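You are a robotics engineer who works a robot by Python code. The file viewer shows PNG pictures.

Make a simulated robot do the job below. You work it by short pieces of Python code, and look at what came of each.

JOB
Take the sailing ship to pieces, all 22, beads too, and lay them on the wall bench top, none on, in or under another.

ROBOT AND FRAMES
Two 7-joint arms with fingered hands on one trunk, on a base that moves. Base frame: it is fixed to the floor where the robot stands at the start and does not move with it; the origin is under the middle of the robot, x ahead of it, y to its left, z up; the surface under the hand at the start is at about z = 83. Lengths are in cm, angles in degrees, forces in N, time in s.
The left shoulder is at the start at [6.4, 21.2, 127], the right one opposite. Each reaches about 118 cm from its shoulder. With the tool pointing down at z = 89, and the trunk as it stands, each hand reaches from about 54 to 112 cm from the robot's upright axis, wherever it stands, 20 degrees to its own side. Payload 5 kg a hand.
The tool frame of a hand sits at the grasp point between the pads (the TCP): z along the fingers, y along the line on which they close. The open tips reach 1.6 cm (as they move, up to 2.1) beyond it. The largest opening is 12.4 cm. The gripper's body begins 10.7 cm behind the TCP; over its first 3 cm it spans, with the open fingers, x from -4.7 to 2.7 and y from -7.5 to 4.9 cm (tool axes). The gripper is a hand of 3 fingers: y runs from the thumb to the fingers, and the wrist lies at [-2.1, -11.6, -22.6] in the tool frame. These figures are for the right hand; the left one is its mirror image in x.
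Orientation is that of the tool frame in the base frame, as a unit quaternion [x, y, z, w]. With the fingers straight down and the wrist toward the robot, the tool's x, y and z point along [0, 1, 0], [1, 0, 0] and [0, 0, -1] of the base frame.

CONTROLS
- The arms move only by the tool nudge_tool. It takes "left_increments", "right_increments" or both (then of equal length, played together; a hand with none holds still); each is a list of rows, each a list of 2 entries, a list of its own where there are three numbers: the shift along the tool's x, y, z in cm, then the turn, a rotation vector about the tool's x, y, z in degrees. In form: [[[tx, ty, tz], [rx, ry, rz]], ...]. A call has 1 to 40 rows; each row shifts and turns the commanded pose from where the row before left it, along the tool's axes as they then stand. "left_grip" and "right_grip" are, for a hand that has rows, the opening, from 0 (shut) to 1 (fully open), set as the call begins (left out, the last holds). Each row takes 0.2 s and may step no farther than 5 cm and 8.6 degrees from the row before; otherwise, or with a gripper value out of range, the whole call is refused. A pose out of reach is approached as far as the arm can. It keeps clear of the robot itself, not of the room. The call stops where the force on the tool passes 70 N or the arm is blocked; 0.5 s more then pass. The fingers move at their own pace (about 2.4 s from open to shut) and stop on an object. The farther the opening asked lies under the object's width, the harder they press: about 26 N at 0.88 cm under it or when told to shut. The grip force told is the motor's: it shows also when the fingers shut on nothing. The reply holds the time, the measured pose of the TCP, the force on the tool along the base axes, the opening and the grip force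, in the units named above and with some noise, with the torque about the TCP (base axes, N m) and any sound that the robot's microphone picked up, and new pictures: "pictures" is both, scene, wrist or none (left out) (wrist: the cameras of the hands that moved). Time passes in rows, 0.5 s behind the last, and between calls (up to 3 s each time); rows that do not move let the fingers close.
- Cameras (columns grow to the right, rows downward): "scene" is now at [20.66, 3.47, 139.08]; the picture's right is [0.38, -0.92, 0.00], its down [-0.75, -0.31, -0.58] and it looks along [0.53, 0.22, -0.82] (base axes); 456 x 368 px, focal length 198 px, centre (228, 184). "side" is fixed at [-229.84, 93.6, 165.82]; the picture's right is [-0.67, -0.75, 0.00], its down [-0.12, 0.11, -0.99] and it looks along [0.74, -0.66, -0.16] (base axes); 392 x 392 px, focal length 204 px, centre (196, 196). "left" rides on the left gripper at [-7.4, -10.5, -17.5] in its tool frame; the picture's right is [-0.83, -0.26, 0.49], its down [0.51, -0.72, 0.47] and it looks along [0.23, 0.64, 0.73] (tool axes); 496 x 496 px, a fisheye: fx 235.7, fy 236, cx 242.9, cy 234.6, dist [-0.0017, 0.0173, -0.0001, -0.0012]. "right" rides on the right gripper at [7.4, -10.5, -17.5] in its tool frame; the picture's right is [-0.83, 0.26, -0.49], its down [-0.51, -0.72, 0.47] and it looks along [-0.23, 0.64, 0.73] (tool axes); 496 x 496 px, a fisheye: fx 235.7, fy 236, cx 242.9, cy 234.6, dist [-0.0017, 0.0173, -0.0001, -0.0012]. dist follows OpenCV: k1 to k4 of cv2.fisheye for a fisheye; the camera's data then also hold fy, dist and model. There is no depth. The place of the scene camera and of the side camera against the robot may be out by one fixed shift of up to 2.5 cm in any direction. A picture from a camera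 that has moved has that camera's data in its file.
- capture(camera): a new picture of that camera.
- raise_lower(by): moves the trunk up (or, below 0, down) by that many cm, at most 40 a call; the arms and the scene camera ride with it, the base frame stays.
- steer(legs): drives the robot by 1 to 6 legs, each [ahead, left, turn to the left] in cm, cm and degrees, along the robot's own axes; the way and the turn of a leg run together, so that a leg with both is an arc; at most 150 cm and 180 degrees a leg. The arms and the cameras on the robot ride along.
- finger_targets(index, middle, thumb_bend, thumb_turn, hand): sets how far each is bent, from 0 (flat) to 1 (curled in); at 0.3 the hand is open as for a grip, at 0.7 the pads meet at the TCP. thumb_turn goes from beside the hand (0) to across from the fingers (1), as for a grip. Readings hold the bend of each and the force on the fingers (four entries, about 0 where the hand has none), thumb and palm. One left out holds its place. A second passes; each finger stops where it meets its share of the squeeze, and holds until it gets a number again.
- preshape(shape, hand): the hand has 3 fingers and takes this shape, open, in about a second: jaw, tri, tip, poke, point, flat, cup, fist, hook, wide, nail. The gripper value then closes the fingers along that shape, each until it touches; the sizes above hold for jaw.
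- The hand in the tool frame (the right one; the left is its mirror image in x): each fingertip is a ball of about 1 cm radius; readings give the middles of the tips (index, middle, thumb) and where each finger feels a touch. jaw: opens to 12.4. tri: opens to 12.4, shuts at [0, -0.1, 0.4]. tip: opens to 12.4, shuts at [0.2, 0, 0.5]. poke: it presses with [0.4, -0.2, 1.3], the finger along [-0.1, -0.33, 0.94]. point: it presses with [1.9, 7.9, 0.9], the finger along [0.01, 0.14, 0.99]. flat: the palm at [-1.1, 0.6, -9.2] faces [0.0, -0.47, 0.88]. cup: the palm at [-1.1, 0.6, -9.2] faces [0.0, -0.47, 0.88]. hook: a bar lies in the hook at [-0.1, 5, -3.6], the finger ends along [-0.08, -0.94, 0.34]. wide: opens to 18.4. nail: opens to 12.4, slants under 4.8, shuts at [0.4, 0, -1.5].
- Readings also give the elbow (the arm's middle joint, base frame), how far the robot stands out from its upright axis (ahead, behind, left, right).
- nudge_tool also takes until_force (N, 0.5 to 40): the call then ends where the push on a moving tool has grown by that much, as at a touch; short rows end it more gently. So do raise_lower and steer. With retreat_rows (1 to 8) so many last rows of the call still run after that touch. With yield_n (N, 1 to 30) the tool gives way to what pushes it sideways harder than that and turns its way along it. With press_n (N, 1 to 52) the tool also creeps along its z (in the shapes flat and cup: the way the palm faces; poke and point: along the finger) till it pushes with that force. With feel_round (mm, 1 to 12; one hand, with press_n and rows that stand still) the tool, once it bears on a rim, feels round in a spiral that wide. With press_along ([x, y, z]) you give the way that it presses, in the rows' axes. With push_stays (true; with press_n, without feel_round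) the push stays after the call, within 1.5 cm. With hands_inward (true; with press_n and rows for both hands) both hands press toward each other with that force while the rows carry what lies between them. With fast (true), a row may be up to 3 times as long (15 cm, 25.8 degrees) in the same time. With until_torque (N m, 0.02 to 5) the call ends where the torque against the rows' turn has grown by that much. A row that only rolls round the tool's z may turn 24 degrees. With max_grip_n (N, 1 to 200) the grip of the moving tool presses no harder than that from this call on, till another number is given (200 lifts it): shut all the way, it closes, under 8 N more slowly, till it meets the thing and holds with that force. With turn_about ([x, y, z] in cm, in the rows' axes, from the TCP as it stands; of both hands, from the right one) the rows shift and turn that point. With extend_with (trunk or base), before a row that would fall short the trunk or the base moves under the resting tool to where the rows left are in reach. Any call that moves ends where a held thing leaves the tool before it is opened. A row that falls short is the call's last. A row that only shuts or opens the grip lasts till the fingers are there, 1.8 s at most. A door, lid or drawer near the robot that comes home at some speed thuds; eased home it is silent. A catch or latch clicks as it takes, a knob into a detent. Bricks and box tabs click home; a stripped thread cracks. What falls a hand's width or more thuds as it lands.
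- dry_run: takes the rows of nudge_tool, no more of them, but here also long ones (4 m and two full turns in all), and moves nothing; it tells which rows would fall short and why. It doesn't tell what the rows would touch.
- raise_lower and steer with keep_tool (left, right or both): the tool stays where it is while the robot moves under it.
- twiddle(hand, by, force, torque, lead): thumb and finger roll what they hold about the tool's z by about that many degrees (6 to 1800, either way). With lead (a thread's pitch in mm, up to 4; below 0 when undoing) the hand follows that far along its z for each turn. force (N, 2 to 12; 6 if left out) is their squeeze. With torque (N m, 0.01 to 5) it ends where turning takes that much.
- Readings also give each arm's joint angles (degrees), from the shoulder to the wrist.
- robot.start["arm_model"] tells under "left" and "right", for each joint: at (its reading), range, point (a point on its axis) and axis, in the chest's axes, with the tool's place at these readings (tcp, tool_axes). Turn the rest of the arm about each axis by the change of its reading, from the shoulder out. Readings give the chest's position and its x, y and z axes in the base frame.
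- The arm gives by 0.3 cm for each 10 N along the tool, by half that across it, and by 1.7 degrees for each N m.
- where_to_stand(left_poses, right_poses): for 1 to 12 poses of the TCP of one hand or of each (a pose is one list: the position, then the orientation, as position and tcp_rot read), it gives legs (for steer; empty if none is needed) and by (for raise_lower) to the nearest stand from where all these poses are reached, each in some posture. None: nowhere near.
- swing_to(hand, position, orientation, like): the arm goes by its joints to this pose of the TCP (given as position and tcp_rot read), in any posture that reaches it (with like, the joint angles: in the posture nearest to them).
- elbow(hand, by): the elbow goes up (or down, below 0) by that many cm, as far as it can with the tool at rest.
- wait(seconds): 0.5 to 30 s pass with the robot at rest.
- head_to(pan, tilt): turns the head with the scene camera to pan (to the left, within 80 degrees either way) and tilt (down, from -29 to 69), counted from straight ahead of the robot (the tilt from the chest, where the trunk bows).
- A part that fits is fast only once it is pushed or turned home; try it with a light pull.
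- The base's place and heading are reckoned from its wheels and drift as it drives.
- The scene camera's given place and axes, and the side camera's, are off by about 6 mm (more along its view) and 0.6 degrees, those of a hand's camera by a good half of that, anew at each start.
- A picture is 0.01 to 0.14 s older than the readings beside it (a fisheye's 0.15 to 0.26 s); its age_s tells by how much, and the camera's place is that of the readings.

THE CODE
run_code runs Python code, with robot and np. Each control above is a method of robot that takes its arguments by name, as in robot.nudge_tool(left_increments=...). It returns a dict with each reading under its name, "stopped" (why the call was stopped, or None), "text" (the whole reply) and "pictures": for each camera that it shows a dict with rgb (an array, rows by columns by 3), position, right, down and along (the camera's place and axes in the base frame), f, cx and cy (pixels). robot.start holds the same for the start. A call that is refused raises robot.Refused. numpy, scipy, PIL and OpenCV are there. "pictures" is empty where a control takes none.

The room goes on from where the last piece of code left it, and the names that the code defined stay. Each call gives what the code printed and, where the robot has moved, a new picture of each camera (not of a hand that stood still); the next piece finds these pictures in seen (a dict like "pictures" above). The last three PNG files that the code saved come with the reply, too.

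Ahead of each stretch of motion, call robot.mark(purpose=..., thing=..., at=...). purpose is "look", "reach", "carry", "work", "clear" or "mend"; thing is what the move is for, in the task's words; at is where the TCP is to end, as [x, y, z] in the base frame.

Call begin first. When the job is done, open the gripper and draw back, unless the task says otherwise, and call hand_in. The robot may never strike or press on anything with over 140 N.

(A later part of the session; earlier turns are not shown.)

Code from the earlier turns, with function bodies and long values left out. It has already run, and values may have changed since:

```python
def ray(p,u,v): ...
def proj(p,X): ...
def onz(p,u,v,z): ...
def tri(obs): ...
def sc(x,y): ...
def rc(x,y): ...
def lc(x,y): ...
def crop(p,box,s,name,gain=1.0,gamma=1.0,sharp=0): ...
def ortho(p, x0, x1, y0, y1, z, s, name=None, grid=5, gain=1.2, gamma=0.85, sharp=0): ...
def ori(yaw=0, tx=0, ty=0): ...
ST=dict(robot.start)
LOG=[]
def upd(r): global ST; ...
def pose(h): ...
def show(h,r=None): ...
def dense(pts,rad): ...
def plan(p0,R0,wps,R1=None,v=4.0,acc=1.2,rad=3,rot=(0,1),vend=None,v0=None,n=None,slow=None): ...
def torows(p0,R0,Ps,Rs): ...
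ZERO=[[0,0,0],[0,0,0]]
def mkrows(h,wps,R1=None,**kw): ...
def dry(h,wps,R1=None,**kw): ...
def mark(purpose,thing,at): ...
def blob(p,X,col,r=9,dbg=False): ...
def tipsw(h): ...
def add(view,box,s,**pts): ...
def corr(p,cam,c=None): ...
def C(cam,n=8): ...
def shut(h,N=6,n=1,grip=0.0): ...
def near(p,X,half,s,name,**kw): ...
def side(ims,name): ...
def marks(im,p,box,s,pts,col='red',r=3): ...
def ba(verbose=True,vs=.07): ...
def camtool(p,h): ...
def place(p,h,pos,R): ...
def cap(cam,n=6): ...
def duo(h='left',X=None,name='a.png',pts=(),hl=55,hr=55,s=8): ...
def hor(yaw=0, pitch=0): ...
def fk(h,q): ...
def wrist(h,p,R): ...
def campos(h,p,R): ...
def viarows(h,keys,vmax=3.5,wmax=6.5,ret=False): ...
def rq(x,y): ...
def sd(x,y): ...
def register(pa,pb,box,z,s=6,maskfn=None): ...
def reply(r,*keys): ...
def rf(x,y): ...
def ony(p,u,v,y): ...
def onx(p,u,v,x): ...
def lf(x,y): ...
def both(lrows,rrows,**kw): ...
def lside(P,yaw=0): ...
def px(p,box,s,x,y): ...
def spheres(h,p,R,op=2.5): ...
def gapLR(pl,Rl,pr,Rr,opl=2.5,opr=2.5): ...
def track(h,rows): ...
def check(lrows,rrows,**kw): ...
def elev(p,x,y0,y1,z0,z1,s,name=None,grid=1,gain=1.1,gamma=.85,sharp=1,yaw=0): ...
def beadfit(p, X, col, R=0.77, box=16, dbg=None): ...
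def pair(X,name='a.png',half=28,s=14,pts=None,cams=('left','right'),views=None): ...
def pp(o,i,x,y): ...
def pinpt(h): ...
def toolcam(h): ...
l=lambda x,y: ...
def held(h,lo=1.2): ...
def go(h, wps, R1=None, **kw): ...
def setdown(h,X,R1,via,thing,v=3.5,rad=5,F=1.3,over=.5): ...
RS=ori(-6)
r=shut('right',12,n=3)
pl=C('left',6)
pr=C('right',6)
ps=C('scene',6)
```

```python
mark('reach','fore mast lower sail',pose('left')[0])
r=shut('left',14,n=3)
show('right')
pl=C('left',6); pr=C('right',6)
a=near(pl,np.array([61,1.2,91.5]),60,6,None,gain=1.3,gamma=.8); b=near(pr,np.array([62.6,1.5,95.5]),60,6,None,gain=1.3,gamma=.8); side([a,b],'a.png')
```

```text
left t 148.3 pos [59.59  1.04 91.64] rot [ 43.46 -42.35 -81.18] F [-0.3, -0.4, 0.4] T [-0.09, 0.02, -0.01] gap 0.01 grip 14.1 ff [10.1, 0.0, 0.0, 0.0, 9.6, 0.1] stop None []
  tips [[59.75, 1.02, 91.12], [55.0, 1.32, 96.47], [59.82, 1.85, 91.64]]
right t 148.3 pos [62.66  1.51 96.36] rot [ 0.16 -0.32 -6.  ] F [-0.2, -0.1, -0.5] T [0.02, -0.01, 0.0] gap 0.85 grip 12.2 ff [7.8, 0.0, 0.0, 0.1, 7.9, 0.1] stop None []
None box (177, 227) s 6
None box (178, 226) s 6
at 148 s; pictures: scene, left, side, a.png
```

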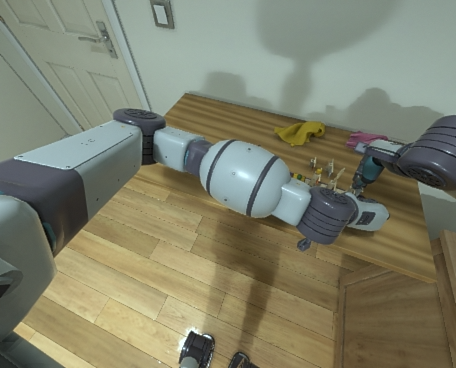

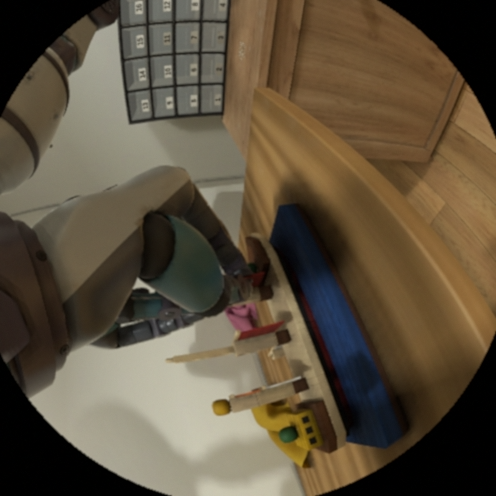

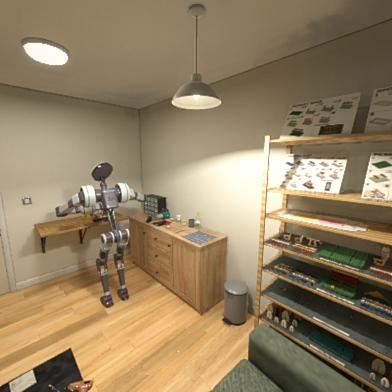

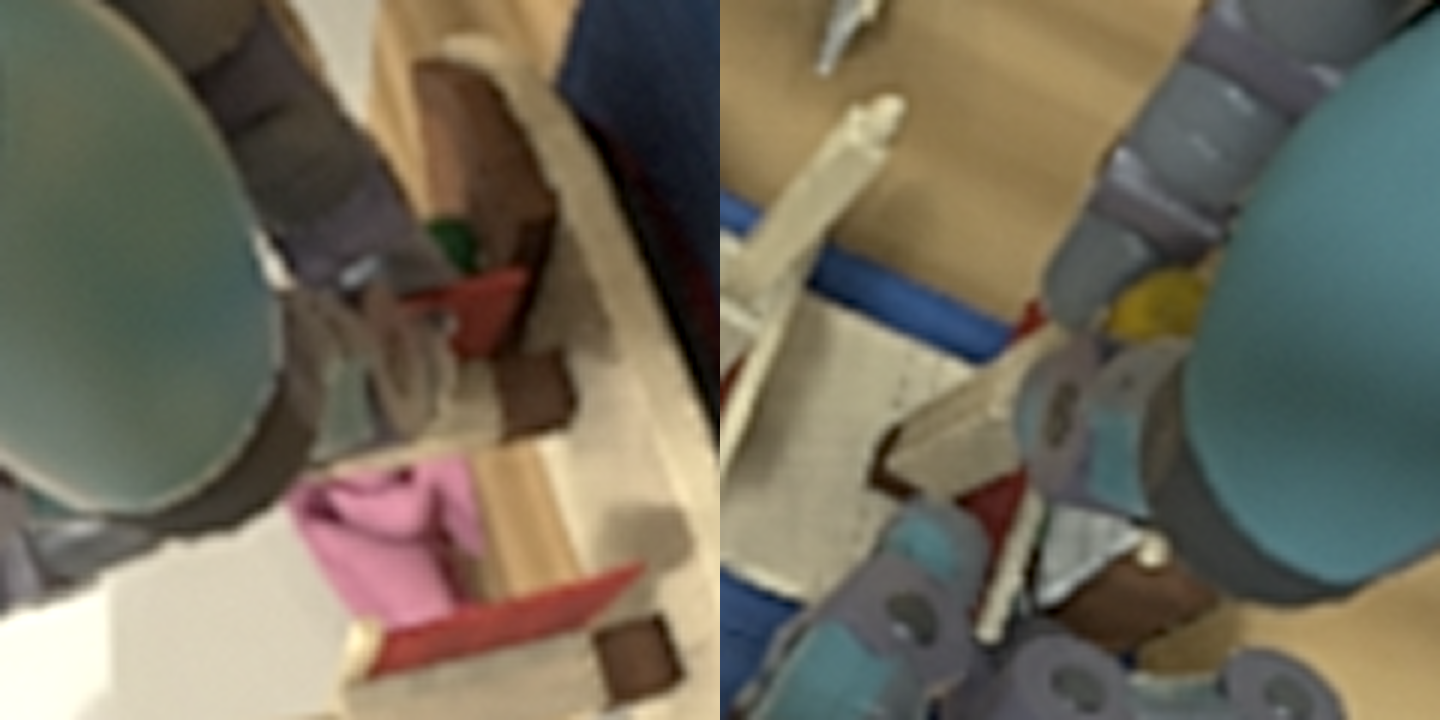

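```python
print(r['text'])
pr=C('right',10)
a=near(pr,np.array([60.5,1.2,92]),45,10,'a.png',gain=1.4,gamma=.75,sharp=1)
for L in LOG[-60:]:
    if 'left_fingertips' in L and L.get('left_finger_gap',9)<.6: print(L['time_s'],L['left_finger_gap'],L['left_fingertips'],L['left_finger forces'],L['left_shape'])
```

```text
time_s: 148.3
left_position: [59.59, 1.04, 91.64]
left_tcp_rot: [0.886, 0.01, 0.463, -0.006]
left_ft_force: [-0.3, -0.4, 0.4]
left_mean force: [0.0, -0.18, -0.01]
left_wrist_torque: [-0.09, 0.02, -0.01]
left_finger_gap: 0.01
left_grasp_force: 14.1
left_shape: tip
left_bend: [0.71, 0.97, 0.69, 1.0]
left_finger forces: [10.1, 0.0, 0.0, 0.0, 9.6, 0.1]
left_fingertips: [[-0.33, 0.02, 0.43], [1.35, -0.39, -6.52], [0.14, -0.8, 0.21]]
left_touch: [[-0.42, -0.28, 0.38], -, [-0.01, -0.37, 0.03]]
left_joint angles: [87.2, 24.5, -92.9, 123.9, 3.6, -63.3, 4.9]
left_elbow: [46.28, 56.4, 106.29]
right_position: [62.66, 1.51, 96.36]
right_tcp_rot: [0.743, 0.669, 0.003, 0.001]
right_ft_force: [-0.2, -0.1, -0.5]
right_mean force: [-0.04, -0.22, 0.06]
right_wrist_torque: [0.02, -0.01, 0.0]
right_finger_gap: 0.85
right_grasp_force: 12.2
right_shape: tip
right_bend: [0.7, 1.0, 0.68, 1.0]
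right_finger forces: [7.8, 0.0, 0.0, 0.1, 7.9, 0.1]
right_fingertips: [[0.36, 1.08, 0.39], [-1.3, -0.26, -7.12], [-0.06, -1.14, 0.25]]
right_touch: [[0.31, 0.65, 0.4], -, [0.1, -0.66, 0.29]]
right_joint angles: [83.2, 54.3, -66.4, 130.2, -141.3, 89.5, -106.0]
right_elbow: [33.12, -39.52, 112.76]
left joints allow a turn about the tool's z of: [30.0, -170.0]
trunk travel left (down, up): [-46.3, 10.1]
robot x, y, heading: [-0.13, 18.63, -0.0]
stands out: [68.1, 26.0, 44.8, 66.7]
chest position: [4.5, 18.47, 127.83]
chest axes: [[0.9108, -0.0018, -0.4128], [0.002, 1.0, 0.0001], [0.4128, -0.0009, 0.9108]]
head pan, tilt: [22.6, 54.6]
a.png box (175, 270) s 10
31.8 0.4 [[-0.43, 0.76, 0.44], [1.32, -0.26, -6.91], [-0.07, -1.01, 0.28]] [1.9, 0.0, 0.0, 0.0, 0.0, 0.1] tip
35.8 0.56 [[-0.34, 1.21, 0.57], [1.28, -0.45, -5.72], [-0.05, -1.23, 0.32]] [0.1, 0.0, 0.1, 0.0, 0.0, 0.0] tip
49.5 0.01 [[-0.55, 0.02, 0.38], [1.25, -0.48, -5.96], [-0.02, -0.89, 0.25]] [11.8, 0.0, 0.0, 0.1, 11.4, 0.0] tip
51.0 0.01 [[-0.86, 0.15, 0.33], [1.27, -0.37, -7.13], [0.28, -0.68, 0.29]] [13.7, 0.0, 0.0, 0.0, 14.3, 0.1] tip
51.9 0.01 [[-0.42, 0.14, 0.36], [1.27, -0.37, -7.13], [0.42, -0.73, 0.27]] [13.5, 0.0, 0.0, 0.0, 13.0, 0.1] tip
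53.4 0.01 [[-0.73, -0.22, 0.35], [1.27, -0.37, -7.13], [0.55, -0.84, 0.36]] [15.4, 0.0, 0.0, 0.0, 15.6, 0.0] tip
54.3 0.01 [[-0.52, 0.06, 0.43], [1.27, -0.37, -7.13], [0.33, -0.75, 0.42]] [16.5, 0.0, 0.1, 0.0, 17.3, 0.1] tip
57.5 0.01 [[-0.41, 0.09, 0.39], [1.24, -0.36, -6.97], [0.33, -0.73, 0.36]] [14.5, 0.0, 0.0, 0.1, 15.1, 0.0] tip
58.5 0.01 [[-0.41, 0.09, 0.39], [1.16, -0.33, -7.04], [0.42, -0.7, 0.44]] [14.7, 0.0, 0.1, 0.1, 15.1, 0.1] tip
60.9 0.01 [[-0.54, 0.14, 0.44], [1.16, -0.33, -7.04], [0.42, -0.7, 0.44]] [14.7, 0.0, 0.1, 0.0, 15.0, 0.0] tip
62.3 0.01 [[-0.54, 0.14, 0.44], [1.16, -0.33, -7.04], [0.42, -0.7, 0.44]] [14.7, 0.1, 0.0, 0.0, 15.0, 0.1] tip
64.3 0.01 [[-0.45, 0.02, 0.39], [1.24, -0.36, -7.02], [0.45, -0.68, 0.49]] [14.7, 0.0, 0.0, 0.1, 14.9, 0.1] tip
66.2 0.01 [[-0.45, 0.12, 0.42], [1.24, -0.36, -7.02], [0.45, -0.68, 0.49]] [14.6, 0.0, 0.1, 0.0, 14.5, 0.1] tip
69.5 0.01 [[-0.62, 0.1, 0.36], [1.24, -0.36, -7.02], [0.4, -0.65, 0.3]] [12.5, 0.0, 0.0, 0.0, 12.9, 0.0] tip
71.8 0.01 [[-0.5, 0.07, 0.33], [1.28, -0.29, -7.0], [0.41, -0.74, 0.38]] [5.2, 0.1, 0.0, 0.0, 6.1, 0.0] tip
88.6 0.0 [[-0.32, 0.08, 0.35], [1.3, -0.43, -6.16], [-0.03, -0.94, 0.25]] [8.0, 0.0, 0.0, 0.1, 8.0, 0.0] tip
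90.4 0.0 [[-0.49, 0.05, 0.34], [1.3, -0.28, -7.01], [0.08, -0.82, 0.19]] [9.7, 0.1, 0.0, 0.1, 10.1, 0.0] tip
92.8 0.0 [[-0.54, -0.38, 0.14], [1.3, -0.28, -7.01], [0.53, -1.2, 0.46]] [13.0, 0.1, 0.0, 0.0, 11.7, 0.0] tip
97.6 0.0 [[-0.47, -0.13, 0.28], [1.3, -0.28, -7.01], [0.39, -0.99, 0.39]] [10.0, 0.0, 0.1, 0.1, 11.0, 0.0] tip
98.7 0.0 [[-0.47, -0.13, 0.28], [1.27, -0.28, -7.16], [0.39, -0.99, 0.39]] [8.4, 0.1, 0.0, 0.0, 9.8, 0.0] tip
100.2 0.0 [[-0.47, -0.13, 0.28], [1.27, -0.29, -7.0], [0.35, -1.08, 0.51]] [3.8, 0.0, 0.1, 0.0, 4.7, 0.0] tip
102.3 0.0 [[-0.59, -0.21, 0.3], [1.27, -0.29, -7.0], [0.42, -1.04, 0.41]] [9.4, 0.0, 0.0, 0.1, 10.7, 0.0] tip
103.7 0.0 [[-0.52, 0.15, 0.44], [1.27, -0.29, -7.0], [0.29, -0.9, 0.43]] [4.2, 0.0, 0.0, 0.0, 4.8, 0.0] tip
148.3 0.01 [[-0.33, 0.02, 0.43], [1.35, -0.39, -6.52], [0.14, -0.8, 0.21]] [10.1, 0.0, 0.0, 0.0, 9.6, 0.1] tip
at 148 s; pictures: a.png
```

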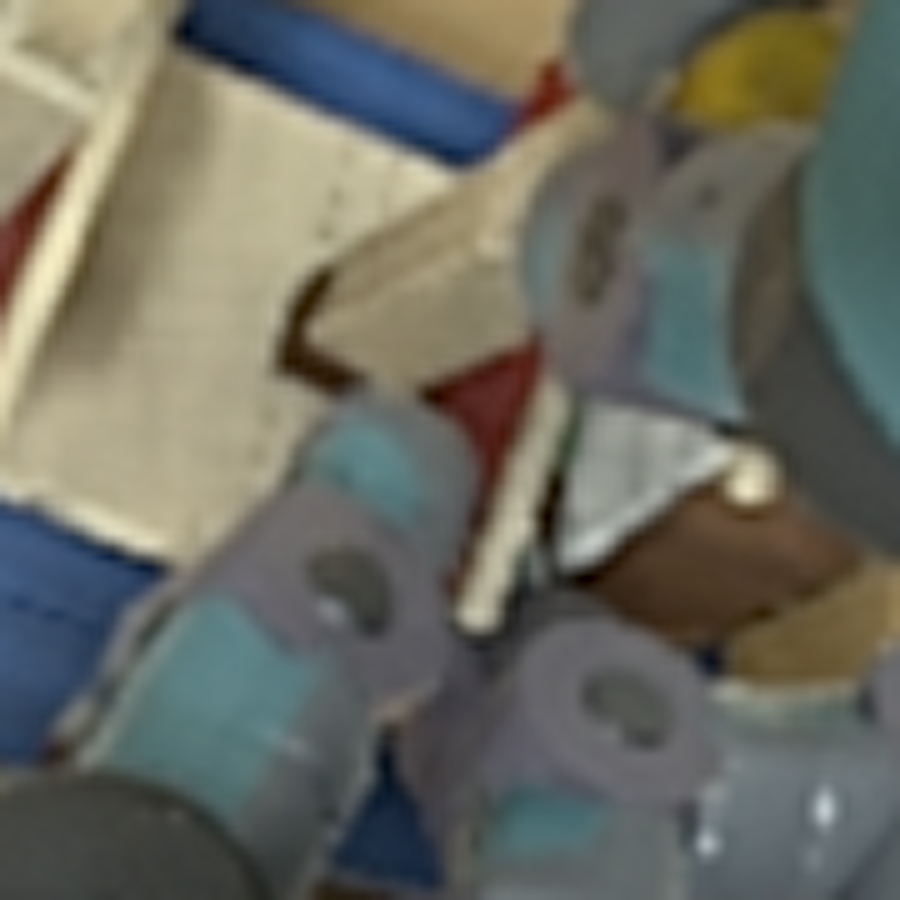

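```python
p,R=pose('right')
mark('work','fore mast bead',p+[0,0,.5])
r=upd(robot.nudge_tool(right_increments=[[[0,0,-.1],[0,0,0]]]*5+[ZERO]*3,until_force=9))
show('right',r);show('left',r);print(r['right_mean force'] if 'right_mean force' in r else '',r.get('left_mean force'))
print(r['right_fingertips'],r['left_fingertips'])
pl=C('left',6); pr=C('right',6)
a=near(pl,np.array([61,1.2,91.5]),60,6,None,gain=1.3,gamma=.8); b=near(pr,np.array([62.6,1.5,95.5]),60,6,None,gain=1.3,gamma=.8); side([a,b],'a.png')
```

```text
right t 150.1 pos [62.75  1.42 96.91] rot [ 0.16 -0.49 -5.91] F [0.0, -0.4, -1.0] T [-0.05, -0.03, -0.01] gap 0.83 grip 12.0 ff [7.4, 0.1, 0.0, 0.1, 7.5, 0.1] stop None []
left t 150.1 pos [59.6   1.04 91.65] rot [ 43.46 -42.35 -81.18] F [0.0, -0.6, 0.0] T [-0.03, -0.01, 0.01] gap 0.01 grip 14.0 ff [10.6, 0.0, 0.0, 0.0, 10.1, 0.1] stop None []
[-0.21, 0.19, -0.05] [-0.41, -0.6, 0.24]
[[0.36, 1.08, 0.39], [-1.3, -0.26, -7.12], [-0.06, -1.14, 0.25]] [[-0.33, 0.02, 0.43], [1.3, -0.25, -7.14], [0.27, -0.8, 0.18]]
None box (177, 227) s 6
None box (174, 228) s 6
at 150 s; pictures: scene, right, side, a.png
```

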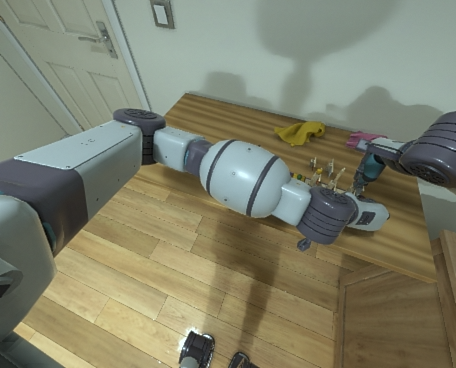

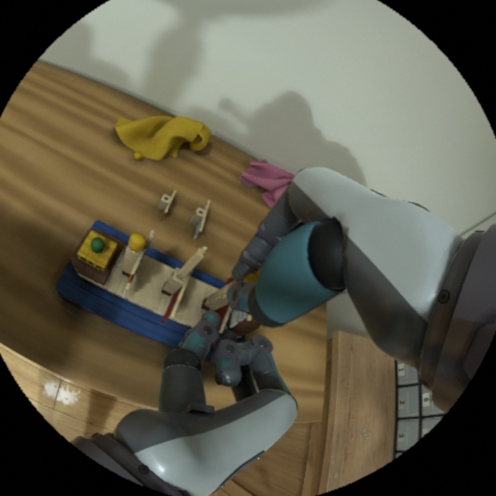

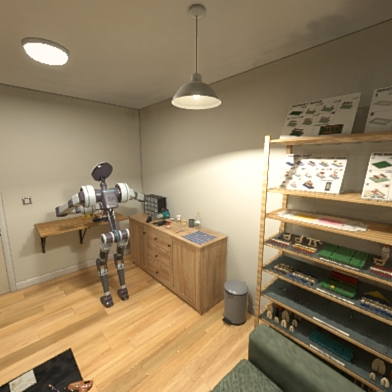

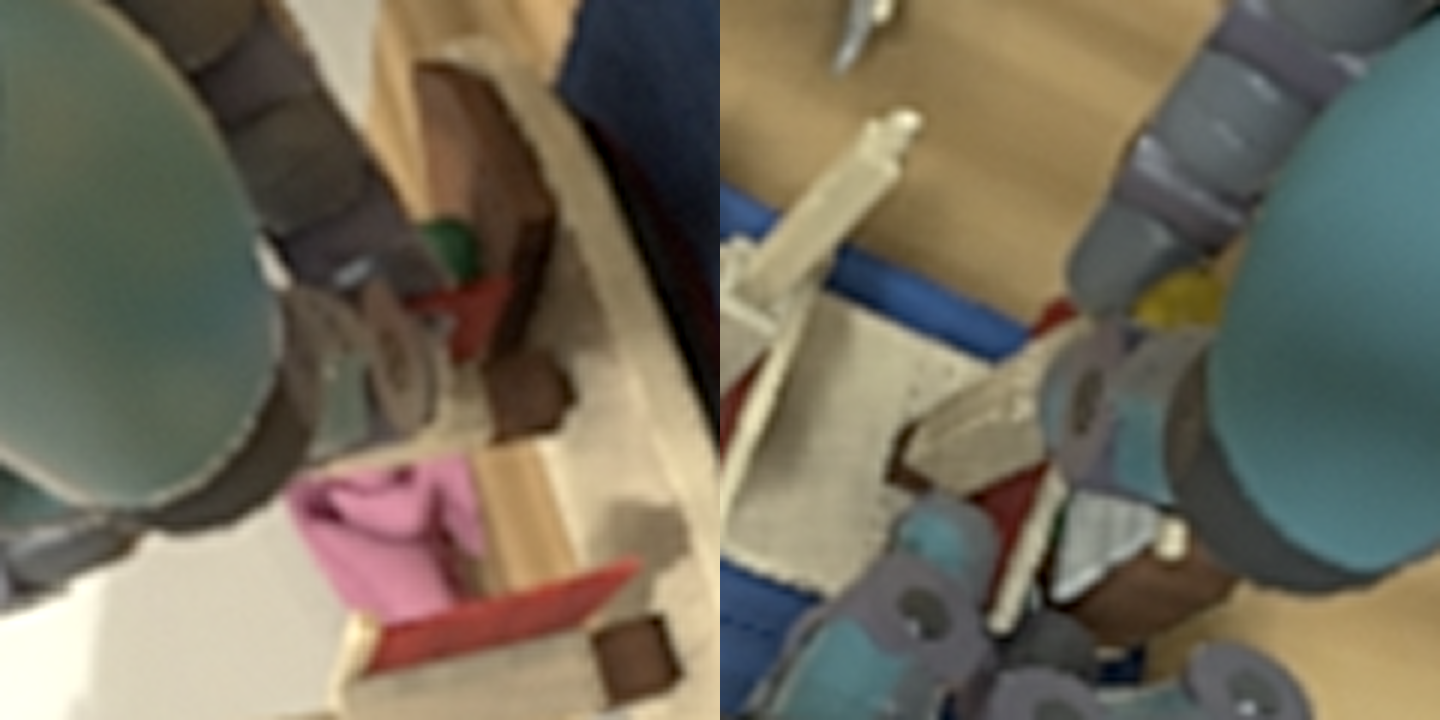

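```python
pl0,pr0=pl,pr
p,R=pose('right')
mark('work','fore mast bead',p+[0,0,.5])
r=upd(robot.nudge_tool(right_increments=[[[0,0,-.1],[0,0,0]]]*5+[ZERO]*3,until_force=9))
show('right',r);show('left',r);print(r.get('right_mean force'),r.get('left_mean force'))
print(r['right_fingertips'],r['left_fingertips'])
pl=C('left',6); pr=C('right',6)
a=near(pl,np.array([61,1.2,91.5]),60,6,None,gain=1.3,gamma=.8); b=near(pr,np.array([62.6,1.5,95.5]),60,6,None,gain=1.3,gamma=.8); side([a,b],'a.png')
```

```text
right t 152.1 pos [62.77  1.46 97.28] rot [-0.08 -0.08 -6.32] F [0.1, 2.8, -0.4] T [0.05, 0.05, -0.01] gap 0.33 grip 11.8 ff [0.0, 0.0, 0.0, 0.1, 0.1, 0.0] stop None []
left t 152.1 pos [59.73  0.79 91.62] rot [ 43.37 -42.44 -81.18] F [-0.5, -2.4, 0.7] T [0.0, -0.05, 0.04] gap 0.01 grip 14.3 ff [9.8, 0.0, 0.0, 0.0, 7.4, 0.0] stop None []
[0.64, 2.58, 0.56] [-1.77, -3.18, 0.51]
[[0.46, 0.4, 0.28], [-1.3, -0.28, -7.03], [-0.25, -0.52, 0.11]] [[-0.39, 0.31, 0.43], [1.3, -0.25, -7.14], [0.15, -0.71, 0.22]]
None box (178, 229) s 6
None box (173, 230) s 6
at 153 s; pictures: scene, right, side, a.png
```

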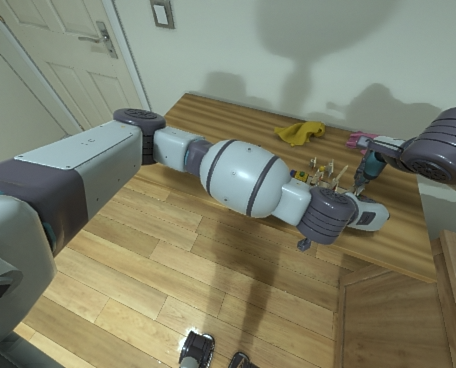

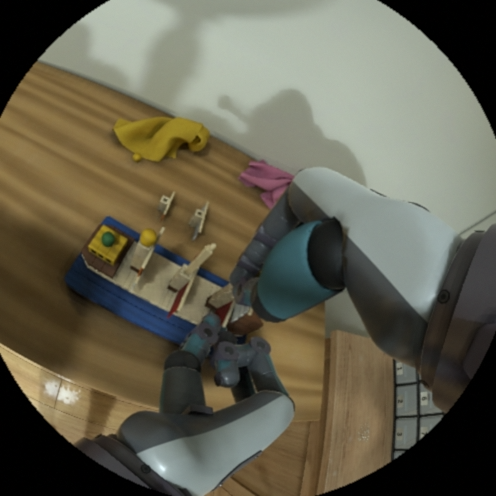

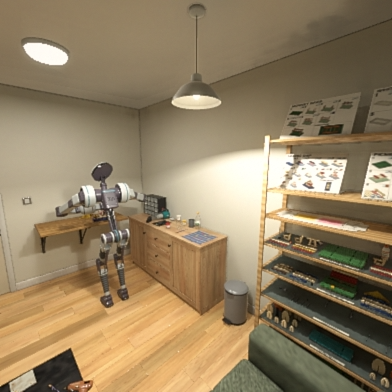

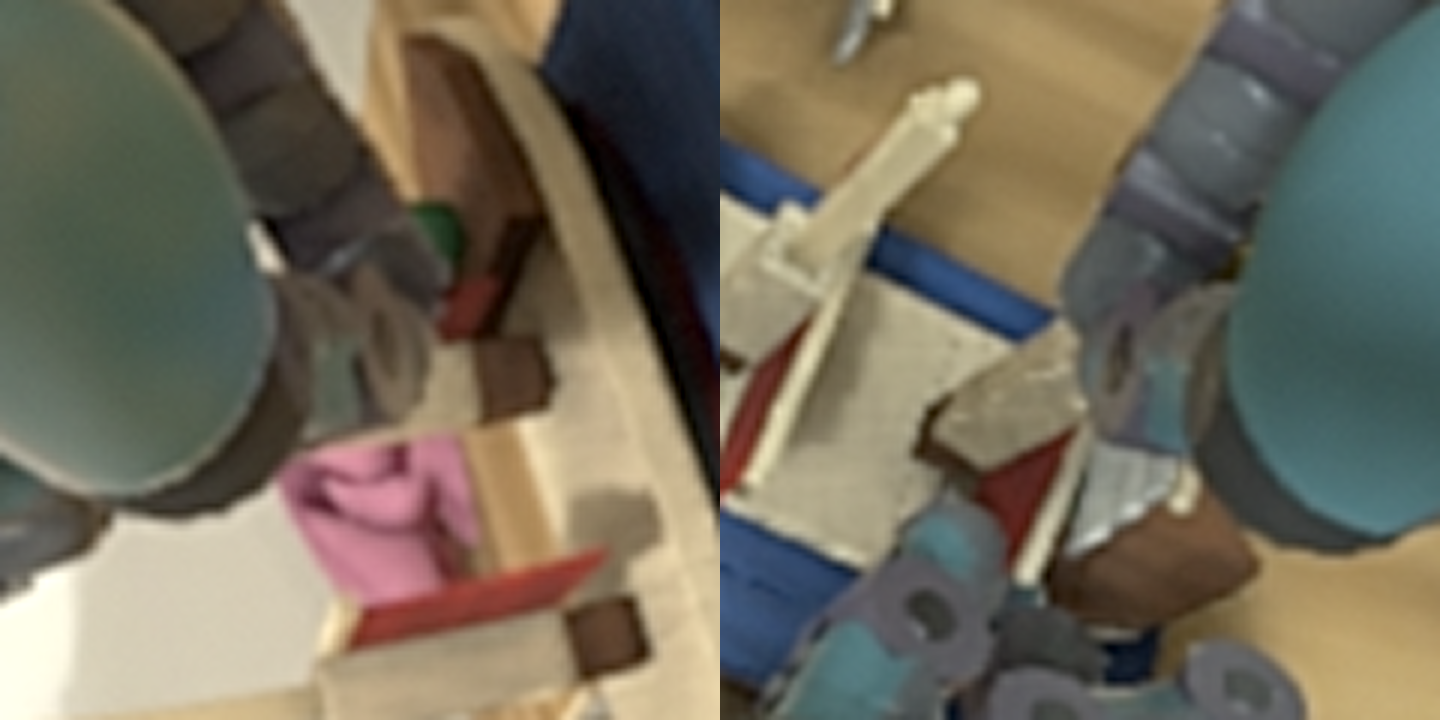

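```python
last=None
for L in LOG:
    if 'right_position' not in L: continue
    print(L['time_s'],'R',L['right_position'],'F',L.get('right_mean force',L['right_ft_force']),'gap',L['right_finger_gap'],'ff',[L['right_finger forces'][i] for i in (0,1,4)],L['right_shape'],'| L F',L.get('left_mean force',L['left_ft_force']),L['left_finger_gap'],L['stopped'])
ps=C('scene',8)
crop(ps,(280,120,400,220),9,'b.png',1.2,.85,1)
crop(pr,(50,170,300,400),4,'c.png',1.2,.85,1)
```

```text
.09, -18.28, 115.76] F [-0.18, 0.09, -0.07] gap 12.34 ff [0.0, 0.1, 0.0] jaw | L F [0.08, -0.24, 0.1] 0.47 None
10.0 R [64.1, -18.27, 115.76] F [-0.05, 0.03, -0.18] gap 12.34 ff [0.0, 0.0, 0.1] jaw | L F [-0.23, -0.13, 0.04] 3.21 None
11.0 R [64.1, -18.27, 115.76] F [-0.5, 0.3, 0.0] gap 12.34 ff [0.1, 0.0, 0.1] jaw | L F [0.6, -0.5, -0.1] 3.21 None
12.4 R [64.1, -18.27, 115.76] F [-0.05, -0.23, -0.22] gap 12.34 ff [0.0, 0.0, 0.0] jaw | L F [0.07, -0.06, 0.22] 0.87 None
13.6 R [64.11, -18.27, 115.76] F [-0.9, -0.4, 0.4] gap 12.34 ff [0.0, 0.1, 0.1] jaw | L F [0.7, -0.1, 1.0] 0.85 None
14.7 R [64.11, -18.28, 115.76] F [-0.8, 0.2, -0.4] gap 12.34 ff [0.0, 0.1, 0.0] jaw | L F [0.2, 0.0, -0.1] 0.85 None
19.2 R [63.96, -17.88, 115.74] F [0.0, -0.2, -1.0] gap 12.34 ff [0.0, 0.1, 0.1] jaw | L F [0.8, 0.1, -0.8] 0.85 None
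20.1 R [63.84, -17.84, 115.72] F [-0.7, 0.9, 0.9] gap 11.67 ff [0.1, 0.0, 0.0] tip | L F [-0.2, -0.1, -0.3] 0.85 None
23.6 R [62.28, -1.55, 101.98] F [0.1, -0.8, -0.2] gap 7.04 ff [0.0, 0.0, 0.1] tip | L F [0.3, 0.1, 0.0] 0.85 None
24.8 R [62.29, -1.57, 101.99] F [0.07, 0.17, -0.16] gap 7.73 ff [0.0, 0.1, 0.0] fingers | L F [0.25, 0.03, -0.02] 0.85 None
26.6 R [62.25, 1.53, 100.83] F [0.0, 0.3, -0.1] gap 7.74 ff [0.1, 0.0, 0.0] fingers | L F [-0.1, -0.3, 1.0] 0.67 None
29.7 R [62.13, 6.37, 97.61] F [1.2, 0.0, 0.3] gap 7.78 ff [0.1, 0.0, 0.0] fingers | L F [0.2, -0.6, 0.7] 0.67 None
30.5 R [62.17, 6.76, 97.4] F [-0.3, 0.0, 0.4] gap 7.78 ff [0.0, 0.1, 0.0] fingers | L F [-0.2, 0.1, 0.3] 0.67 None
31.8 R [62.15, 6.77, 97.56] F [-1.17, 0.87, 0.03] gap 2.23 ff [4.0, 0.0, 6.2] fingers | L F [1.14, 0.55, 0.09] 0.4 None
35.8 R [62.13, 6.6, 97.45] F [-2.44, 1.99, -0.84] gap 1.52 ff [2.3, 0.0, 3.7] fingers | L F [1.65, 0.17, 7.68] 0.56 None
40.1 R [62.2, 6.71, 97.62] F [-1.35, 2.7, 0.71] gap 1.47 ff [1.8, 0.0, 2.9] fingers | L F [-0.05, 0.21, -0.01] 3.81 None
41.3 R [62.12, 6.76, 97.48] F [-0.54, 0.54, 0.45] gap 7.24 ff [0.0, 0.1, 0.0] fingers | L F [0.05, -0.02, -0.09] 3.81 None
46.4 R [62.54, 4.77, 103.89] F [0.3, 0.4, 0.1] gap 8.33 ff [0.0, 0.0, 0.0] fingers | L F [0.5, 0.0, 0.3] 1.43 None
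48.3 R [62.06, 5.42, 103.0] F [-0.1, 0.6, 0.0] gap 3.44 ff [0.1, 0.0, 0.0] tip | L F [-0.3, -0.2, -0.5] 1.43 None
49.5 R [62.07, 5.42, 103.0] F [0.13, -0.02, 0.13] gap 3.25 ff [0.0, 0.0, 0.1] tip | L F [0.01, -0.14, 0.01] 0.01 None
51.0 R [62.19, 6.14, 100.19] F [0.3, -0.6, 0.3] gap 3.25 ff [0.1, 0.1, 0.0] tip | L F [0.6, 0.5, 0.8] 0.01 None
51.9 R [62.17, 6.01, 100.13] F [0.2, -0.4, -0.3] gap 3.25 ff [0.0, 0.0, 0.0] tip | L F [1.2, 0.3, 1.8] 0.01 None
53.4 R [62.27, 6.0, 100.17] F [-0.1, 0.09, 0.3] gap 0.27 ff [0.3, 0.1, 0.4] tip | L F [-0.44, -0.66, 0.78] 0.01 None
54.3 R [62.28, 5.97, 100.17] F [-0.35, -0.98, 0.12] gap 0.32 ff [5.0, 0.2, 5.5] tip | L F [-0.41, 0.84, 0.72] 0.01 None
57.5 R [62.06, 6.6, 102.67] F [1.2, -0.8, -0.1] gap 2.36 ff [0.1, 0.0, 0.0] tip | L F [0.3, 0.1, 0.5] 0.01 None
58.5 R [62.05, 6.6, 102.66] F [-0.1, -0.2, 0.6] gap 11.89 ff [0.0, 0.0, 0.1] tri | L F [-0.9, 0.5, 0.1] 0.01 None
60.9 R [62.05, 6.6, 102.66] F [-0.11, 0.04, -0.04] gap 2.63 ff [0.1, 0.0, 0.1] tri | L F [-0.48, 0.33, 0.58] 0.01 None
62.3 R [62.35, 6.41, 100.42] F [-0.3, 0.2, 2.3] gap 2.5 ff [0.0, 0.0, 2.0] tri | L F [-1.0, 0.3, -0.8] 0.01 None
64.3 R [62.59, 6.57, 100.33] F [-0.33, 0.13, 0.73] gap 0.03 ff [1.3, 1.8, 2.4] tri | L F [-0.36, 0.25, 0.6] 0.01 None
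66.2 R [62.31, 6.44, 101.5] F [0.15, -0.59, 0.54] gap 0.03 ff [0.3, 0.3, 0.3] tri | L F [0.03, 0.8, 0.77] 0.01 None
69.5 R [62.13, 6.31, 100.17] F [-0.6, 0.2, -0.6] gap 1.99 ff [0.1, 0.1, 0.1] tri | L F [-2.8, 0.1, 0.0] 0.01 None
71.8 R [62.16, 6.37, 100.22] F [-0.9, 0.32, 0.71] gap 0.01 ff [0.5, 0.0, 3.4] tri | L F [-0.59, 0.01, 0.78] 0.01 None
82.3 R [62.47, 5.44, 103.49] F [0.3, -0.4, 0.2] gap 2.45 ff [0.0, 0.0, 0.0] tri | L F [-0.6, 0.3, 0.3] 1.54 None
83.2 R [62.46, 5.44, 103.49] F [0.5, 0.0, -0.7] gap 11.85 ff [0.1, 0.0, 0.0] tip | L F [0.9, -0.2, 0.4] 1.54 None
85.8 R [62.4, 2.01, 100.87] F [0.11, -0.2, 0.0] gap 2.53 ff [0.0, 0.0, 0.0] tip | L F [0.03, 0.03, -0.32] 1.54 None
87.2 R [62.4, 2.02, 100.88] F [0.7, -0.7, 0.3] gap 2.51 ff [0.0, 0.0, 0.0] tip | L F [0.2, -0.2, -0.2] 1.54 None
88.6 R [62.41, 2.01, 100.86] F [0.04, -0.06, -0.08] gap 2.51 ff [0.1, 0.0, 0.0] tip | L F [-0.11, 0.01, 0.02] 0.0 None
90.4 R [62.46, 1.56, 97.97] F [-0.7, -0.4, 0.2] gap 2.51 ff [0.1, 0.1, 0.6] tip | L F [-0.5, 0.3, -0.3] 0.0 None
92.8 R [62.59, 1.49, 98.1] F [0.04, 0.05, 2.56] gap 0.49 ff [6.8, 0.0, 5.9] tip | L F [-0.08, 0.34, 0.56] 0.0 None
97.6 R [62.42, 1.45, 97.27] F [-0.4, 1.2, 0.9] gap 2.09 ff [0.8, 0.1, 0.7] tip | L F [-0.7, -0.4, -0.1] 0.0 None
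98.7 R [62.73, 1.37, 97.31] F [-0.1, 1.8, 1.1] gap 1.78 ff [0.5, 0.1, 0.6] tip | L F [0.1, 1.8, -0.1] 0.0 None
100.2 R [62.74, 1.41, 97.34] F [0.1, 1.15, 0.24] gap 1.61 ff [1.0, 0.0, 1.1] tip | L F [-0.08, 0.66, 0.08] 0.0 None
102.3 R [62.77, 1.38, 97.55] F [-0.1, 1.35, 0.45] gap 1.68 ff [0.6, 0.0, 0.6] tip | L F [-0.15, 1.18, 0.82] 0.0 None
103.7 R [62.77, 1.51, 97.82] F [-0.08, 0.84, 0.65] gap 1.55 ff [0.0, 0.0, 1.5] tip | L F [-0.31, 0.53, 0.44] 0.0 None
106.5 R [62.52, 1.52, 97.36] F [0.6, -0.1, -0.2] gap 2.74 ff [0.0, 0.0, 0.1] tip | L F [-1.4, -0.3, 0.0] 1.21 None
108.2 R [62.8, 1.48, 97.51] F [-1.3, 0.1, -0.8] gap 2.55 ff [0.1, 0.0, 0.1] tip | L F [0.1, 0.8, 0.2] 1.21 None
109.7 R [62.92, 1.68, 97.41] F [0.07, 0.68, 0.32] gap 0.37 ff [0.0, 0.1, 0.1] tip | L F [0.08, -0.05, 0.03] 1.21 None
113.8 R [62.49, 6.17, 102.65] F [-1.1, 0.3, 0.0] gap 2.97 ff [0.0, 0.1, 0.0] tip | L F [-0.3, -0.2, 0.4] 1.21 None
115.1 R [62.81, 6.81, 100.9] F [-0.01, 0.03, -0.21] gap 2.97 ff [0.0, 0.1, 0.1] tip | L F [0.1, -0.1, 0.36] 1.21 None
116.3 R [62.68, 6.79, 98.96] F [-0.8, 0.1, 0.1] gap 2.13 ff [0.0, 0.0, 0.0] tip | L F [-0.2, 0.3, -0.1] 1.21 None
117.8 R [62.68, 6.8, 98.99] F [0.07, -0.14, 0.19] gap 0.86 ff [2.6, 0.1, 2.6] tip | L F [0.03, 0.15, -0.21] 1.21 None
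120.0 R [62.61, 6.78, 103.47] F [0.13, -0.24, 0.06] gap 0.57 ff [3.8, 0.1, 3.8] tip | L F [0.0, 0.4, -0.25] 1.21 None
122.9 R [77.05, 12.11, 86.05] F [-0.1, -0.7, 0.4] gap 0.85 ff [4.2, 0.1, 4.1] tip | L F [-0.1, 0.1, 0.2] 1.21 None
124.7 R [77.09, 12.1, 85.48] F [-0.3, -0.3, -0.1] gap 0.9 ff [3.0, 0.0, 2.9] tip | L F [-0.9, -0.1, 0.9] 1.21 stopped in row 7 (right hand): the force on the tool changed by as much as was asked; the commanded pose now lies on the row's line, as far along as the tool got
129.7 R [62.7, 6.99, 98.88] F [-0.32, -0.29, 0.04] gap 2.19 ff [0.0, 0.1, 0.0] tip | L F [0.35, -0.21, -0.12] 1.21 None
131.0 R [62.86, 6.42, 96.38] F [0.2, 0.2, -0.7] gap 2.19 ff [0.1, 0.1, 0.0] tip | L F [-0.6, 0.0, -0.8] 1.21 None
132.8 R [62.87, 6.42, 96.4] F [-0.01, -0.1, 0.06] gap 0.93 ff [4.7, 0.0, 4.6] tip | L F [0.01, -0.11, 0.3] 1.21 None
134.9 R [62.67, 6.5, 104.05] F [-0.8, -0.6, -0.1] gap 0.93 ff [4.6, 0.0, 4.7] tip | L F [0.0, -0.5, -0.3] 1.21 None
137.7 R [77.02, 6.08, 86.37] F [0.2, -0.7, 0.2] gap 0.93 ff [4.6, 0.0, 4.6] tip | L F [1.0, -0.1, -0.3] 1.21 None
139.0 R [76.76, 6.12, 86.18] F [-0.1, -0.4, 0.9] gap 0.94 ff [4.8, 0.0, 5.0] tip | L F [0.3, 0.3, 0.3] 1.21 stopped in row 4 (right hand): the force on the tool changed by as much as was asked; the commanded pose now lies on the row's line, as far along as the tool got
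143.7 R [62.99, 1.78, 99.64] F [0.4, -0.13, 0.43] gap 2.4 ff [0.0, 0.0, 0.0] tip | L F [0.32, -0.41, -0.06] 1.21 None
145.3 R [62.7, 1.54, 96.38] F [0.6, 1.1, 0.1] gap 2.4 ff [0.0, 0.1, 0.0] tip | L F [-0.6, -0.2, -0.3] 1.21 None
146.6 R [62.66, 1.52, 96.35] F [-0.09, 0.1, -0.06] gap 0.99 ff [8.1, 0.0, 8.2] tip | L F [-0.26, 0.21, -0.02] 1.21 None
148.3 R [62.66, 1.51, 96.36] F [-0.04, -0.22, 0.06] gap 0.85 ff [7.8, 0.0, 7.9] tip | L F [0.0, -0.18, -0.01] 0.01 None
150.1 R [62.75, 1.42, 96.91] F [-0.21, 0.19, -0.05] gap 0.83 ff [7.4, 0.1, 7.5] tip | L F [-0.41, -0.6, 0.24] 0.01 None
152.1 R [62.77, 1.46, 97.28] F [0.64, 2.58, 0.56] gap 0.33 ff [0.0, 0.0, 0.1] tip | L F [-1.77, -3.18, 0.51] 0.01 None
at 153 s; pictures: b.png, c.png
```

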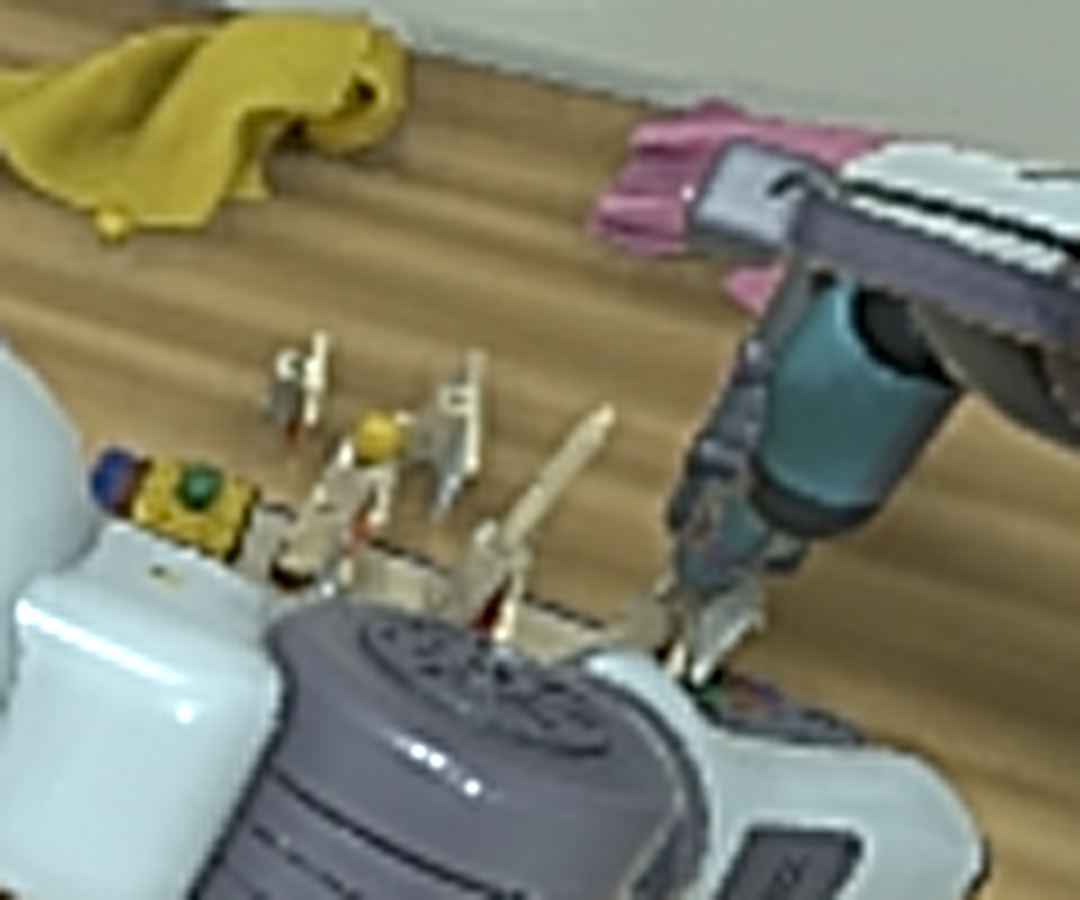

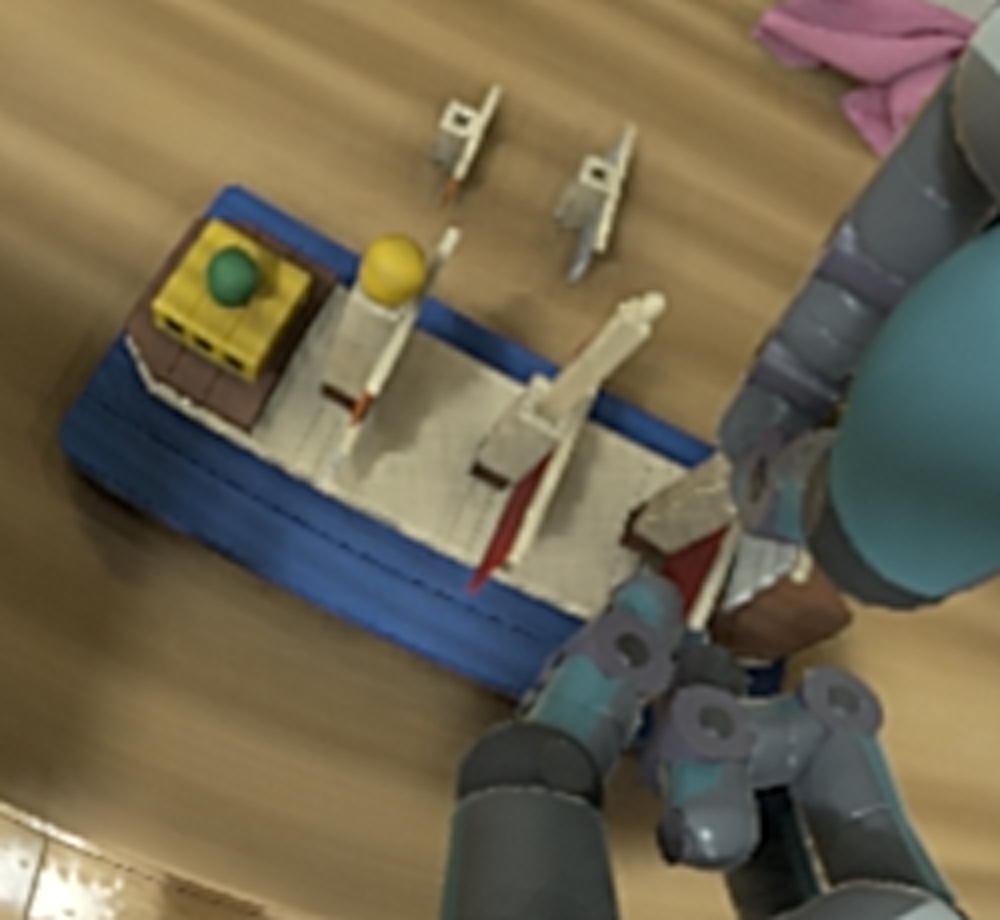

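```python
pl=C('left',10); pr=C('right',10)
O=pair([63.5,11,95.7],'a.png',half=60,s=6,views=[pl,pr],pts=[[63.5,11,95.7],[63.5,15.2,90.85],[63.4,6,99.6]])
```

```text
left mark at 367 363
left mark at 764 532
left mark at 51 96
right mark at 1084 367
right mark at 837 388
right mark at 1480 402
at 153 s; pictures: a.png
```

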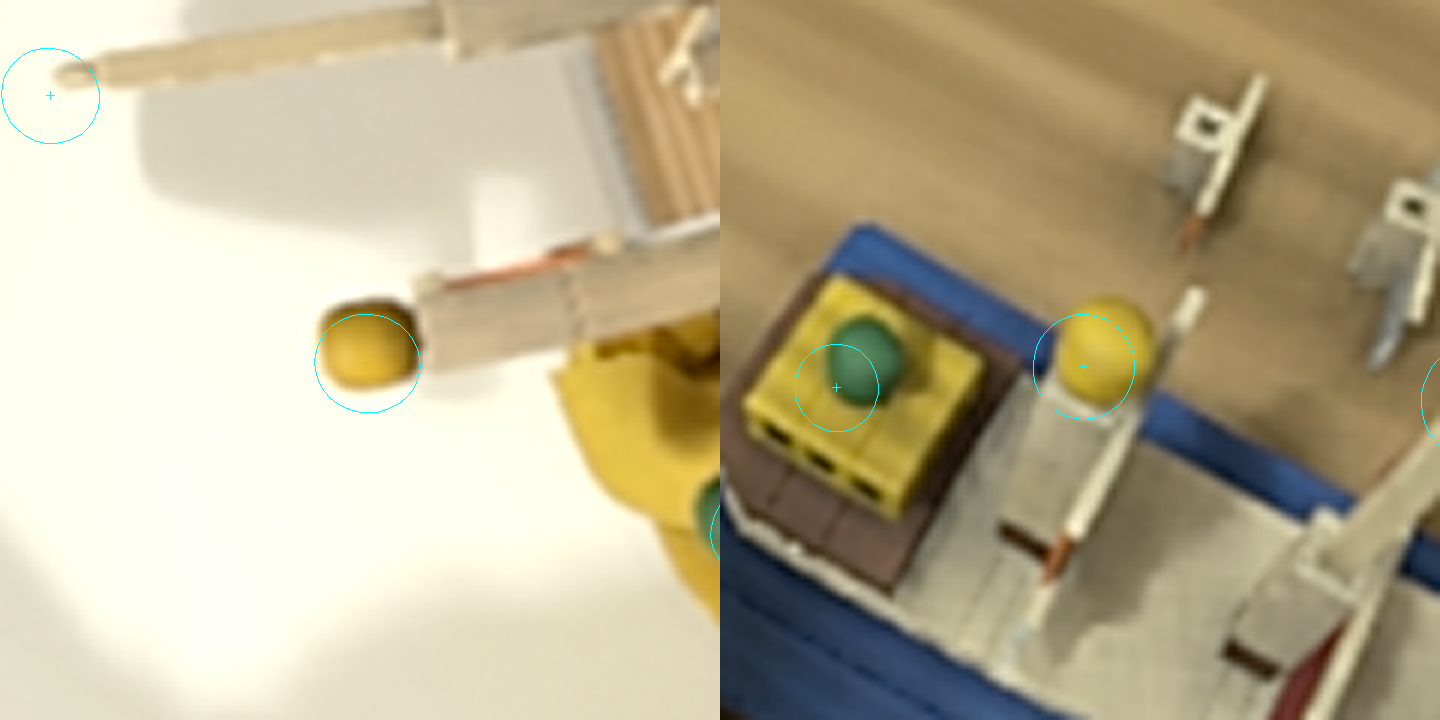

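```python
print('mizzen bead',tri([pp(O,0,370,345),pp(O,1,1106,349)]))
g1=blob(pl,np.array([64,15,90.85]),'g'); g2=blob(pr,np.array([64,15,90.85]),'g'); print(g1,g2,tri([(pl,*g1[:2]),(pr,*g2[:2])]))
O=pair([62.5,5.6,93.5],'a.png',half=65,s=6,views=[pl,pr],pts=[[63.7,5.7,93.3]])
```

```text
mizzen bead (array([63.99, 10.77, 95.6 ]), array([0.05, 0.05]))
(np.float64(281.9488099305318), np.float64(428.1522890331397), np.float64(0.7277243717879939)) (np.float64(107.57042321879247), np.float64(238.8931437261373), np.float64(0.7591393899329657)) (array([64.18, 14.96, 90.87]), array([0.02, 0.02]))
left mark at 407 421
right mark at 1187 334
at 153 s; pictures: a.png
```

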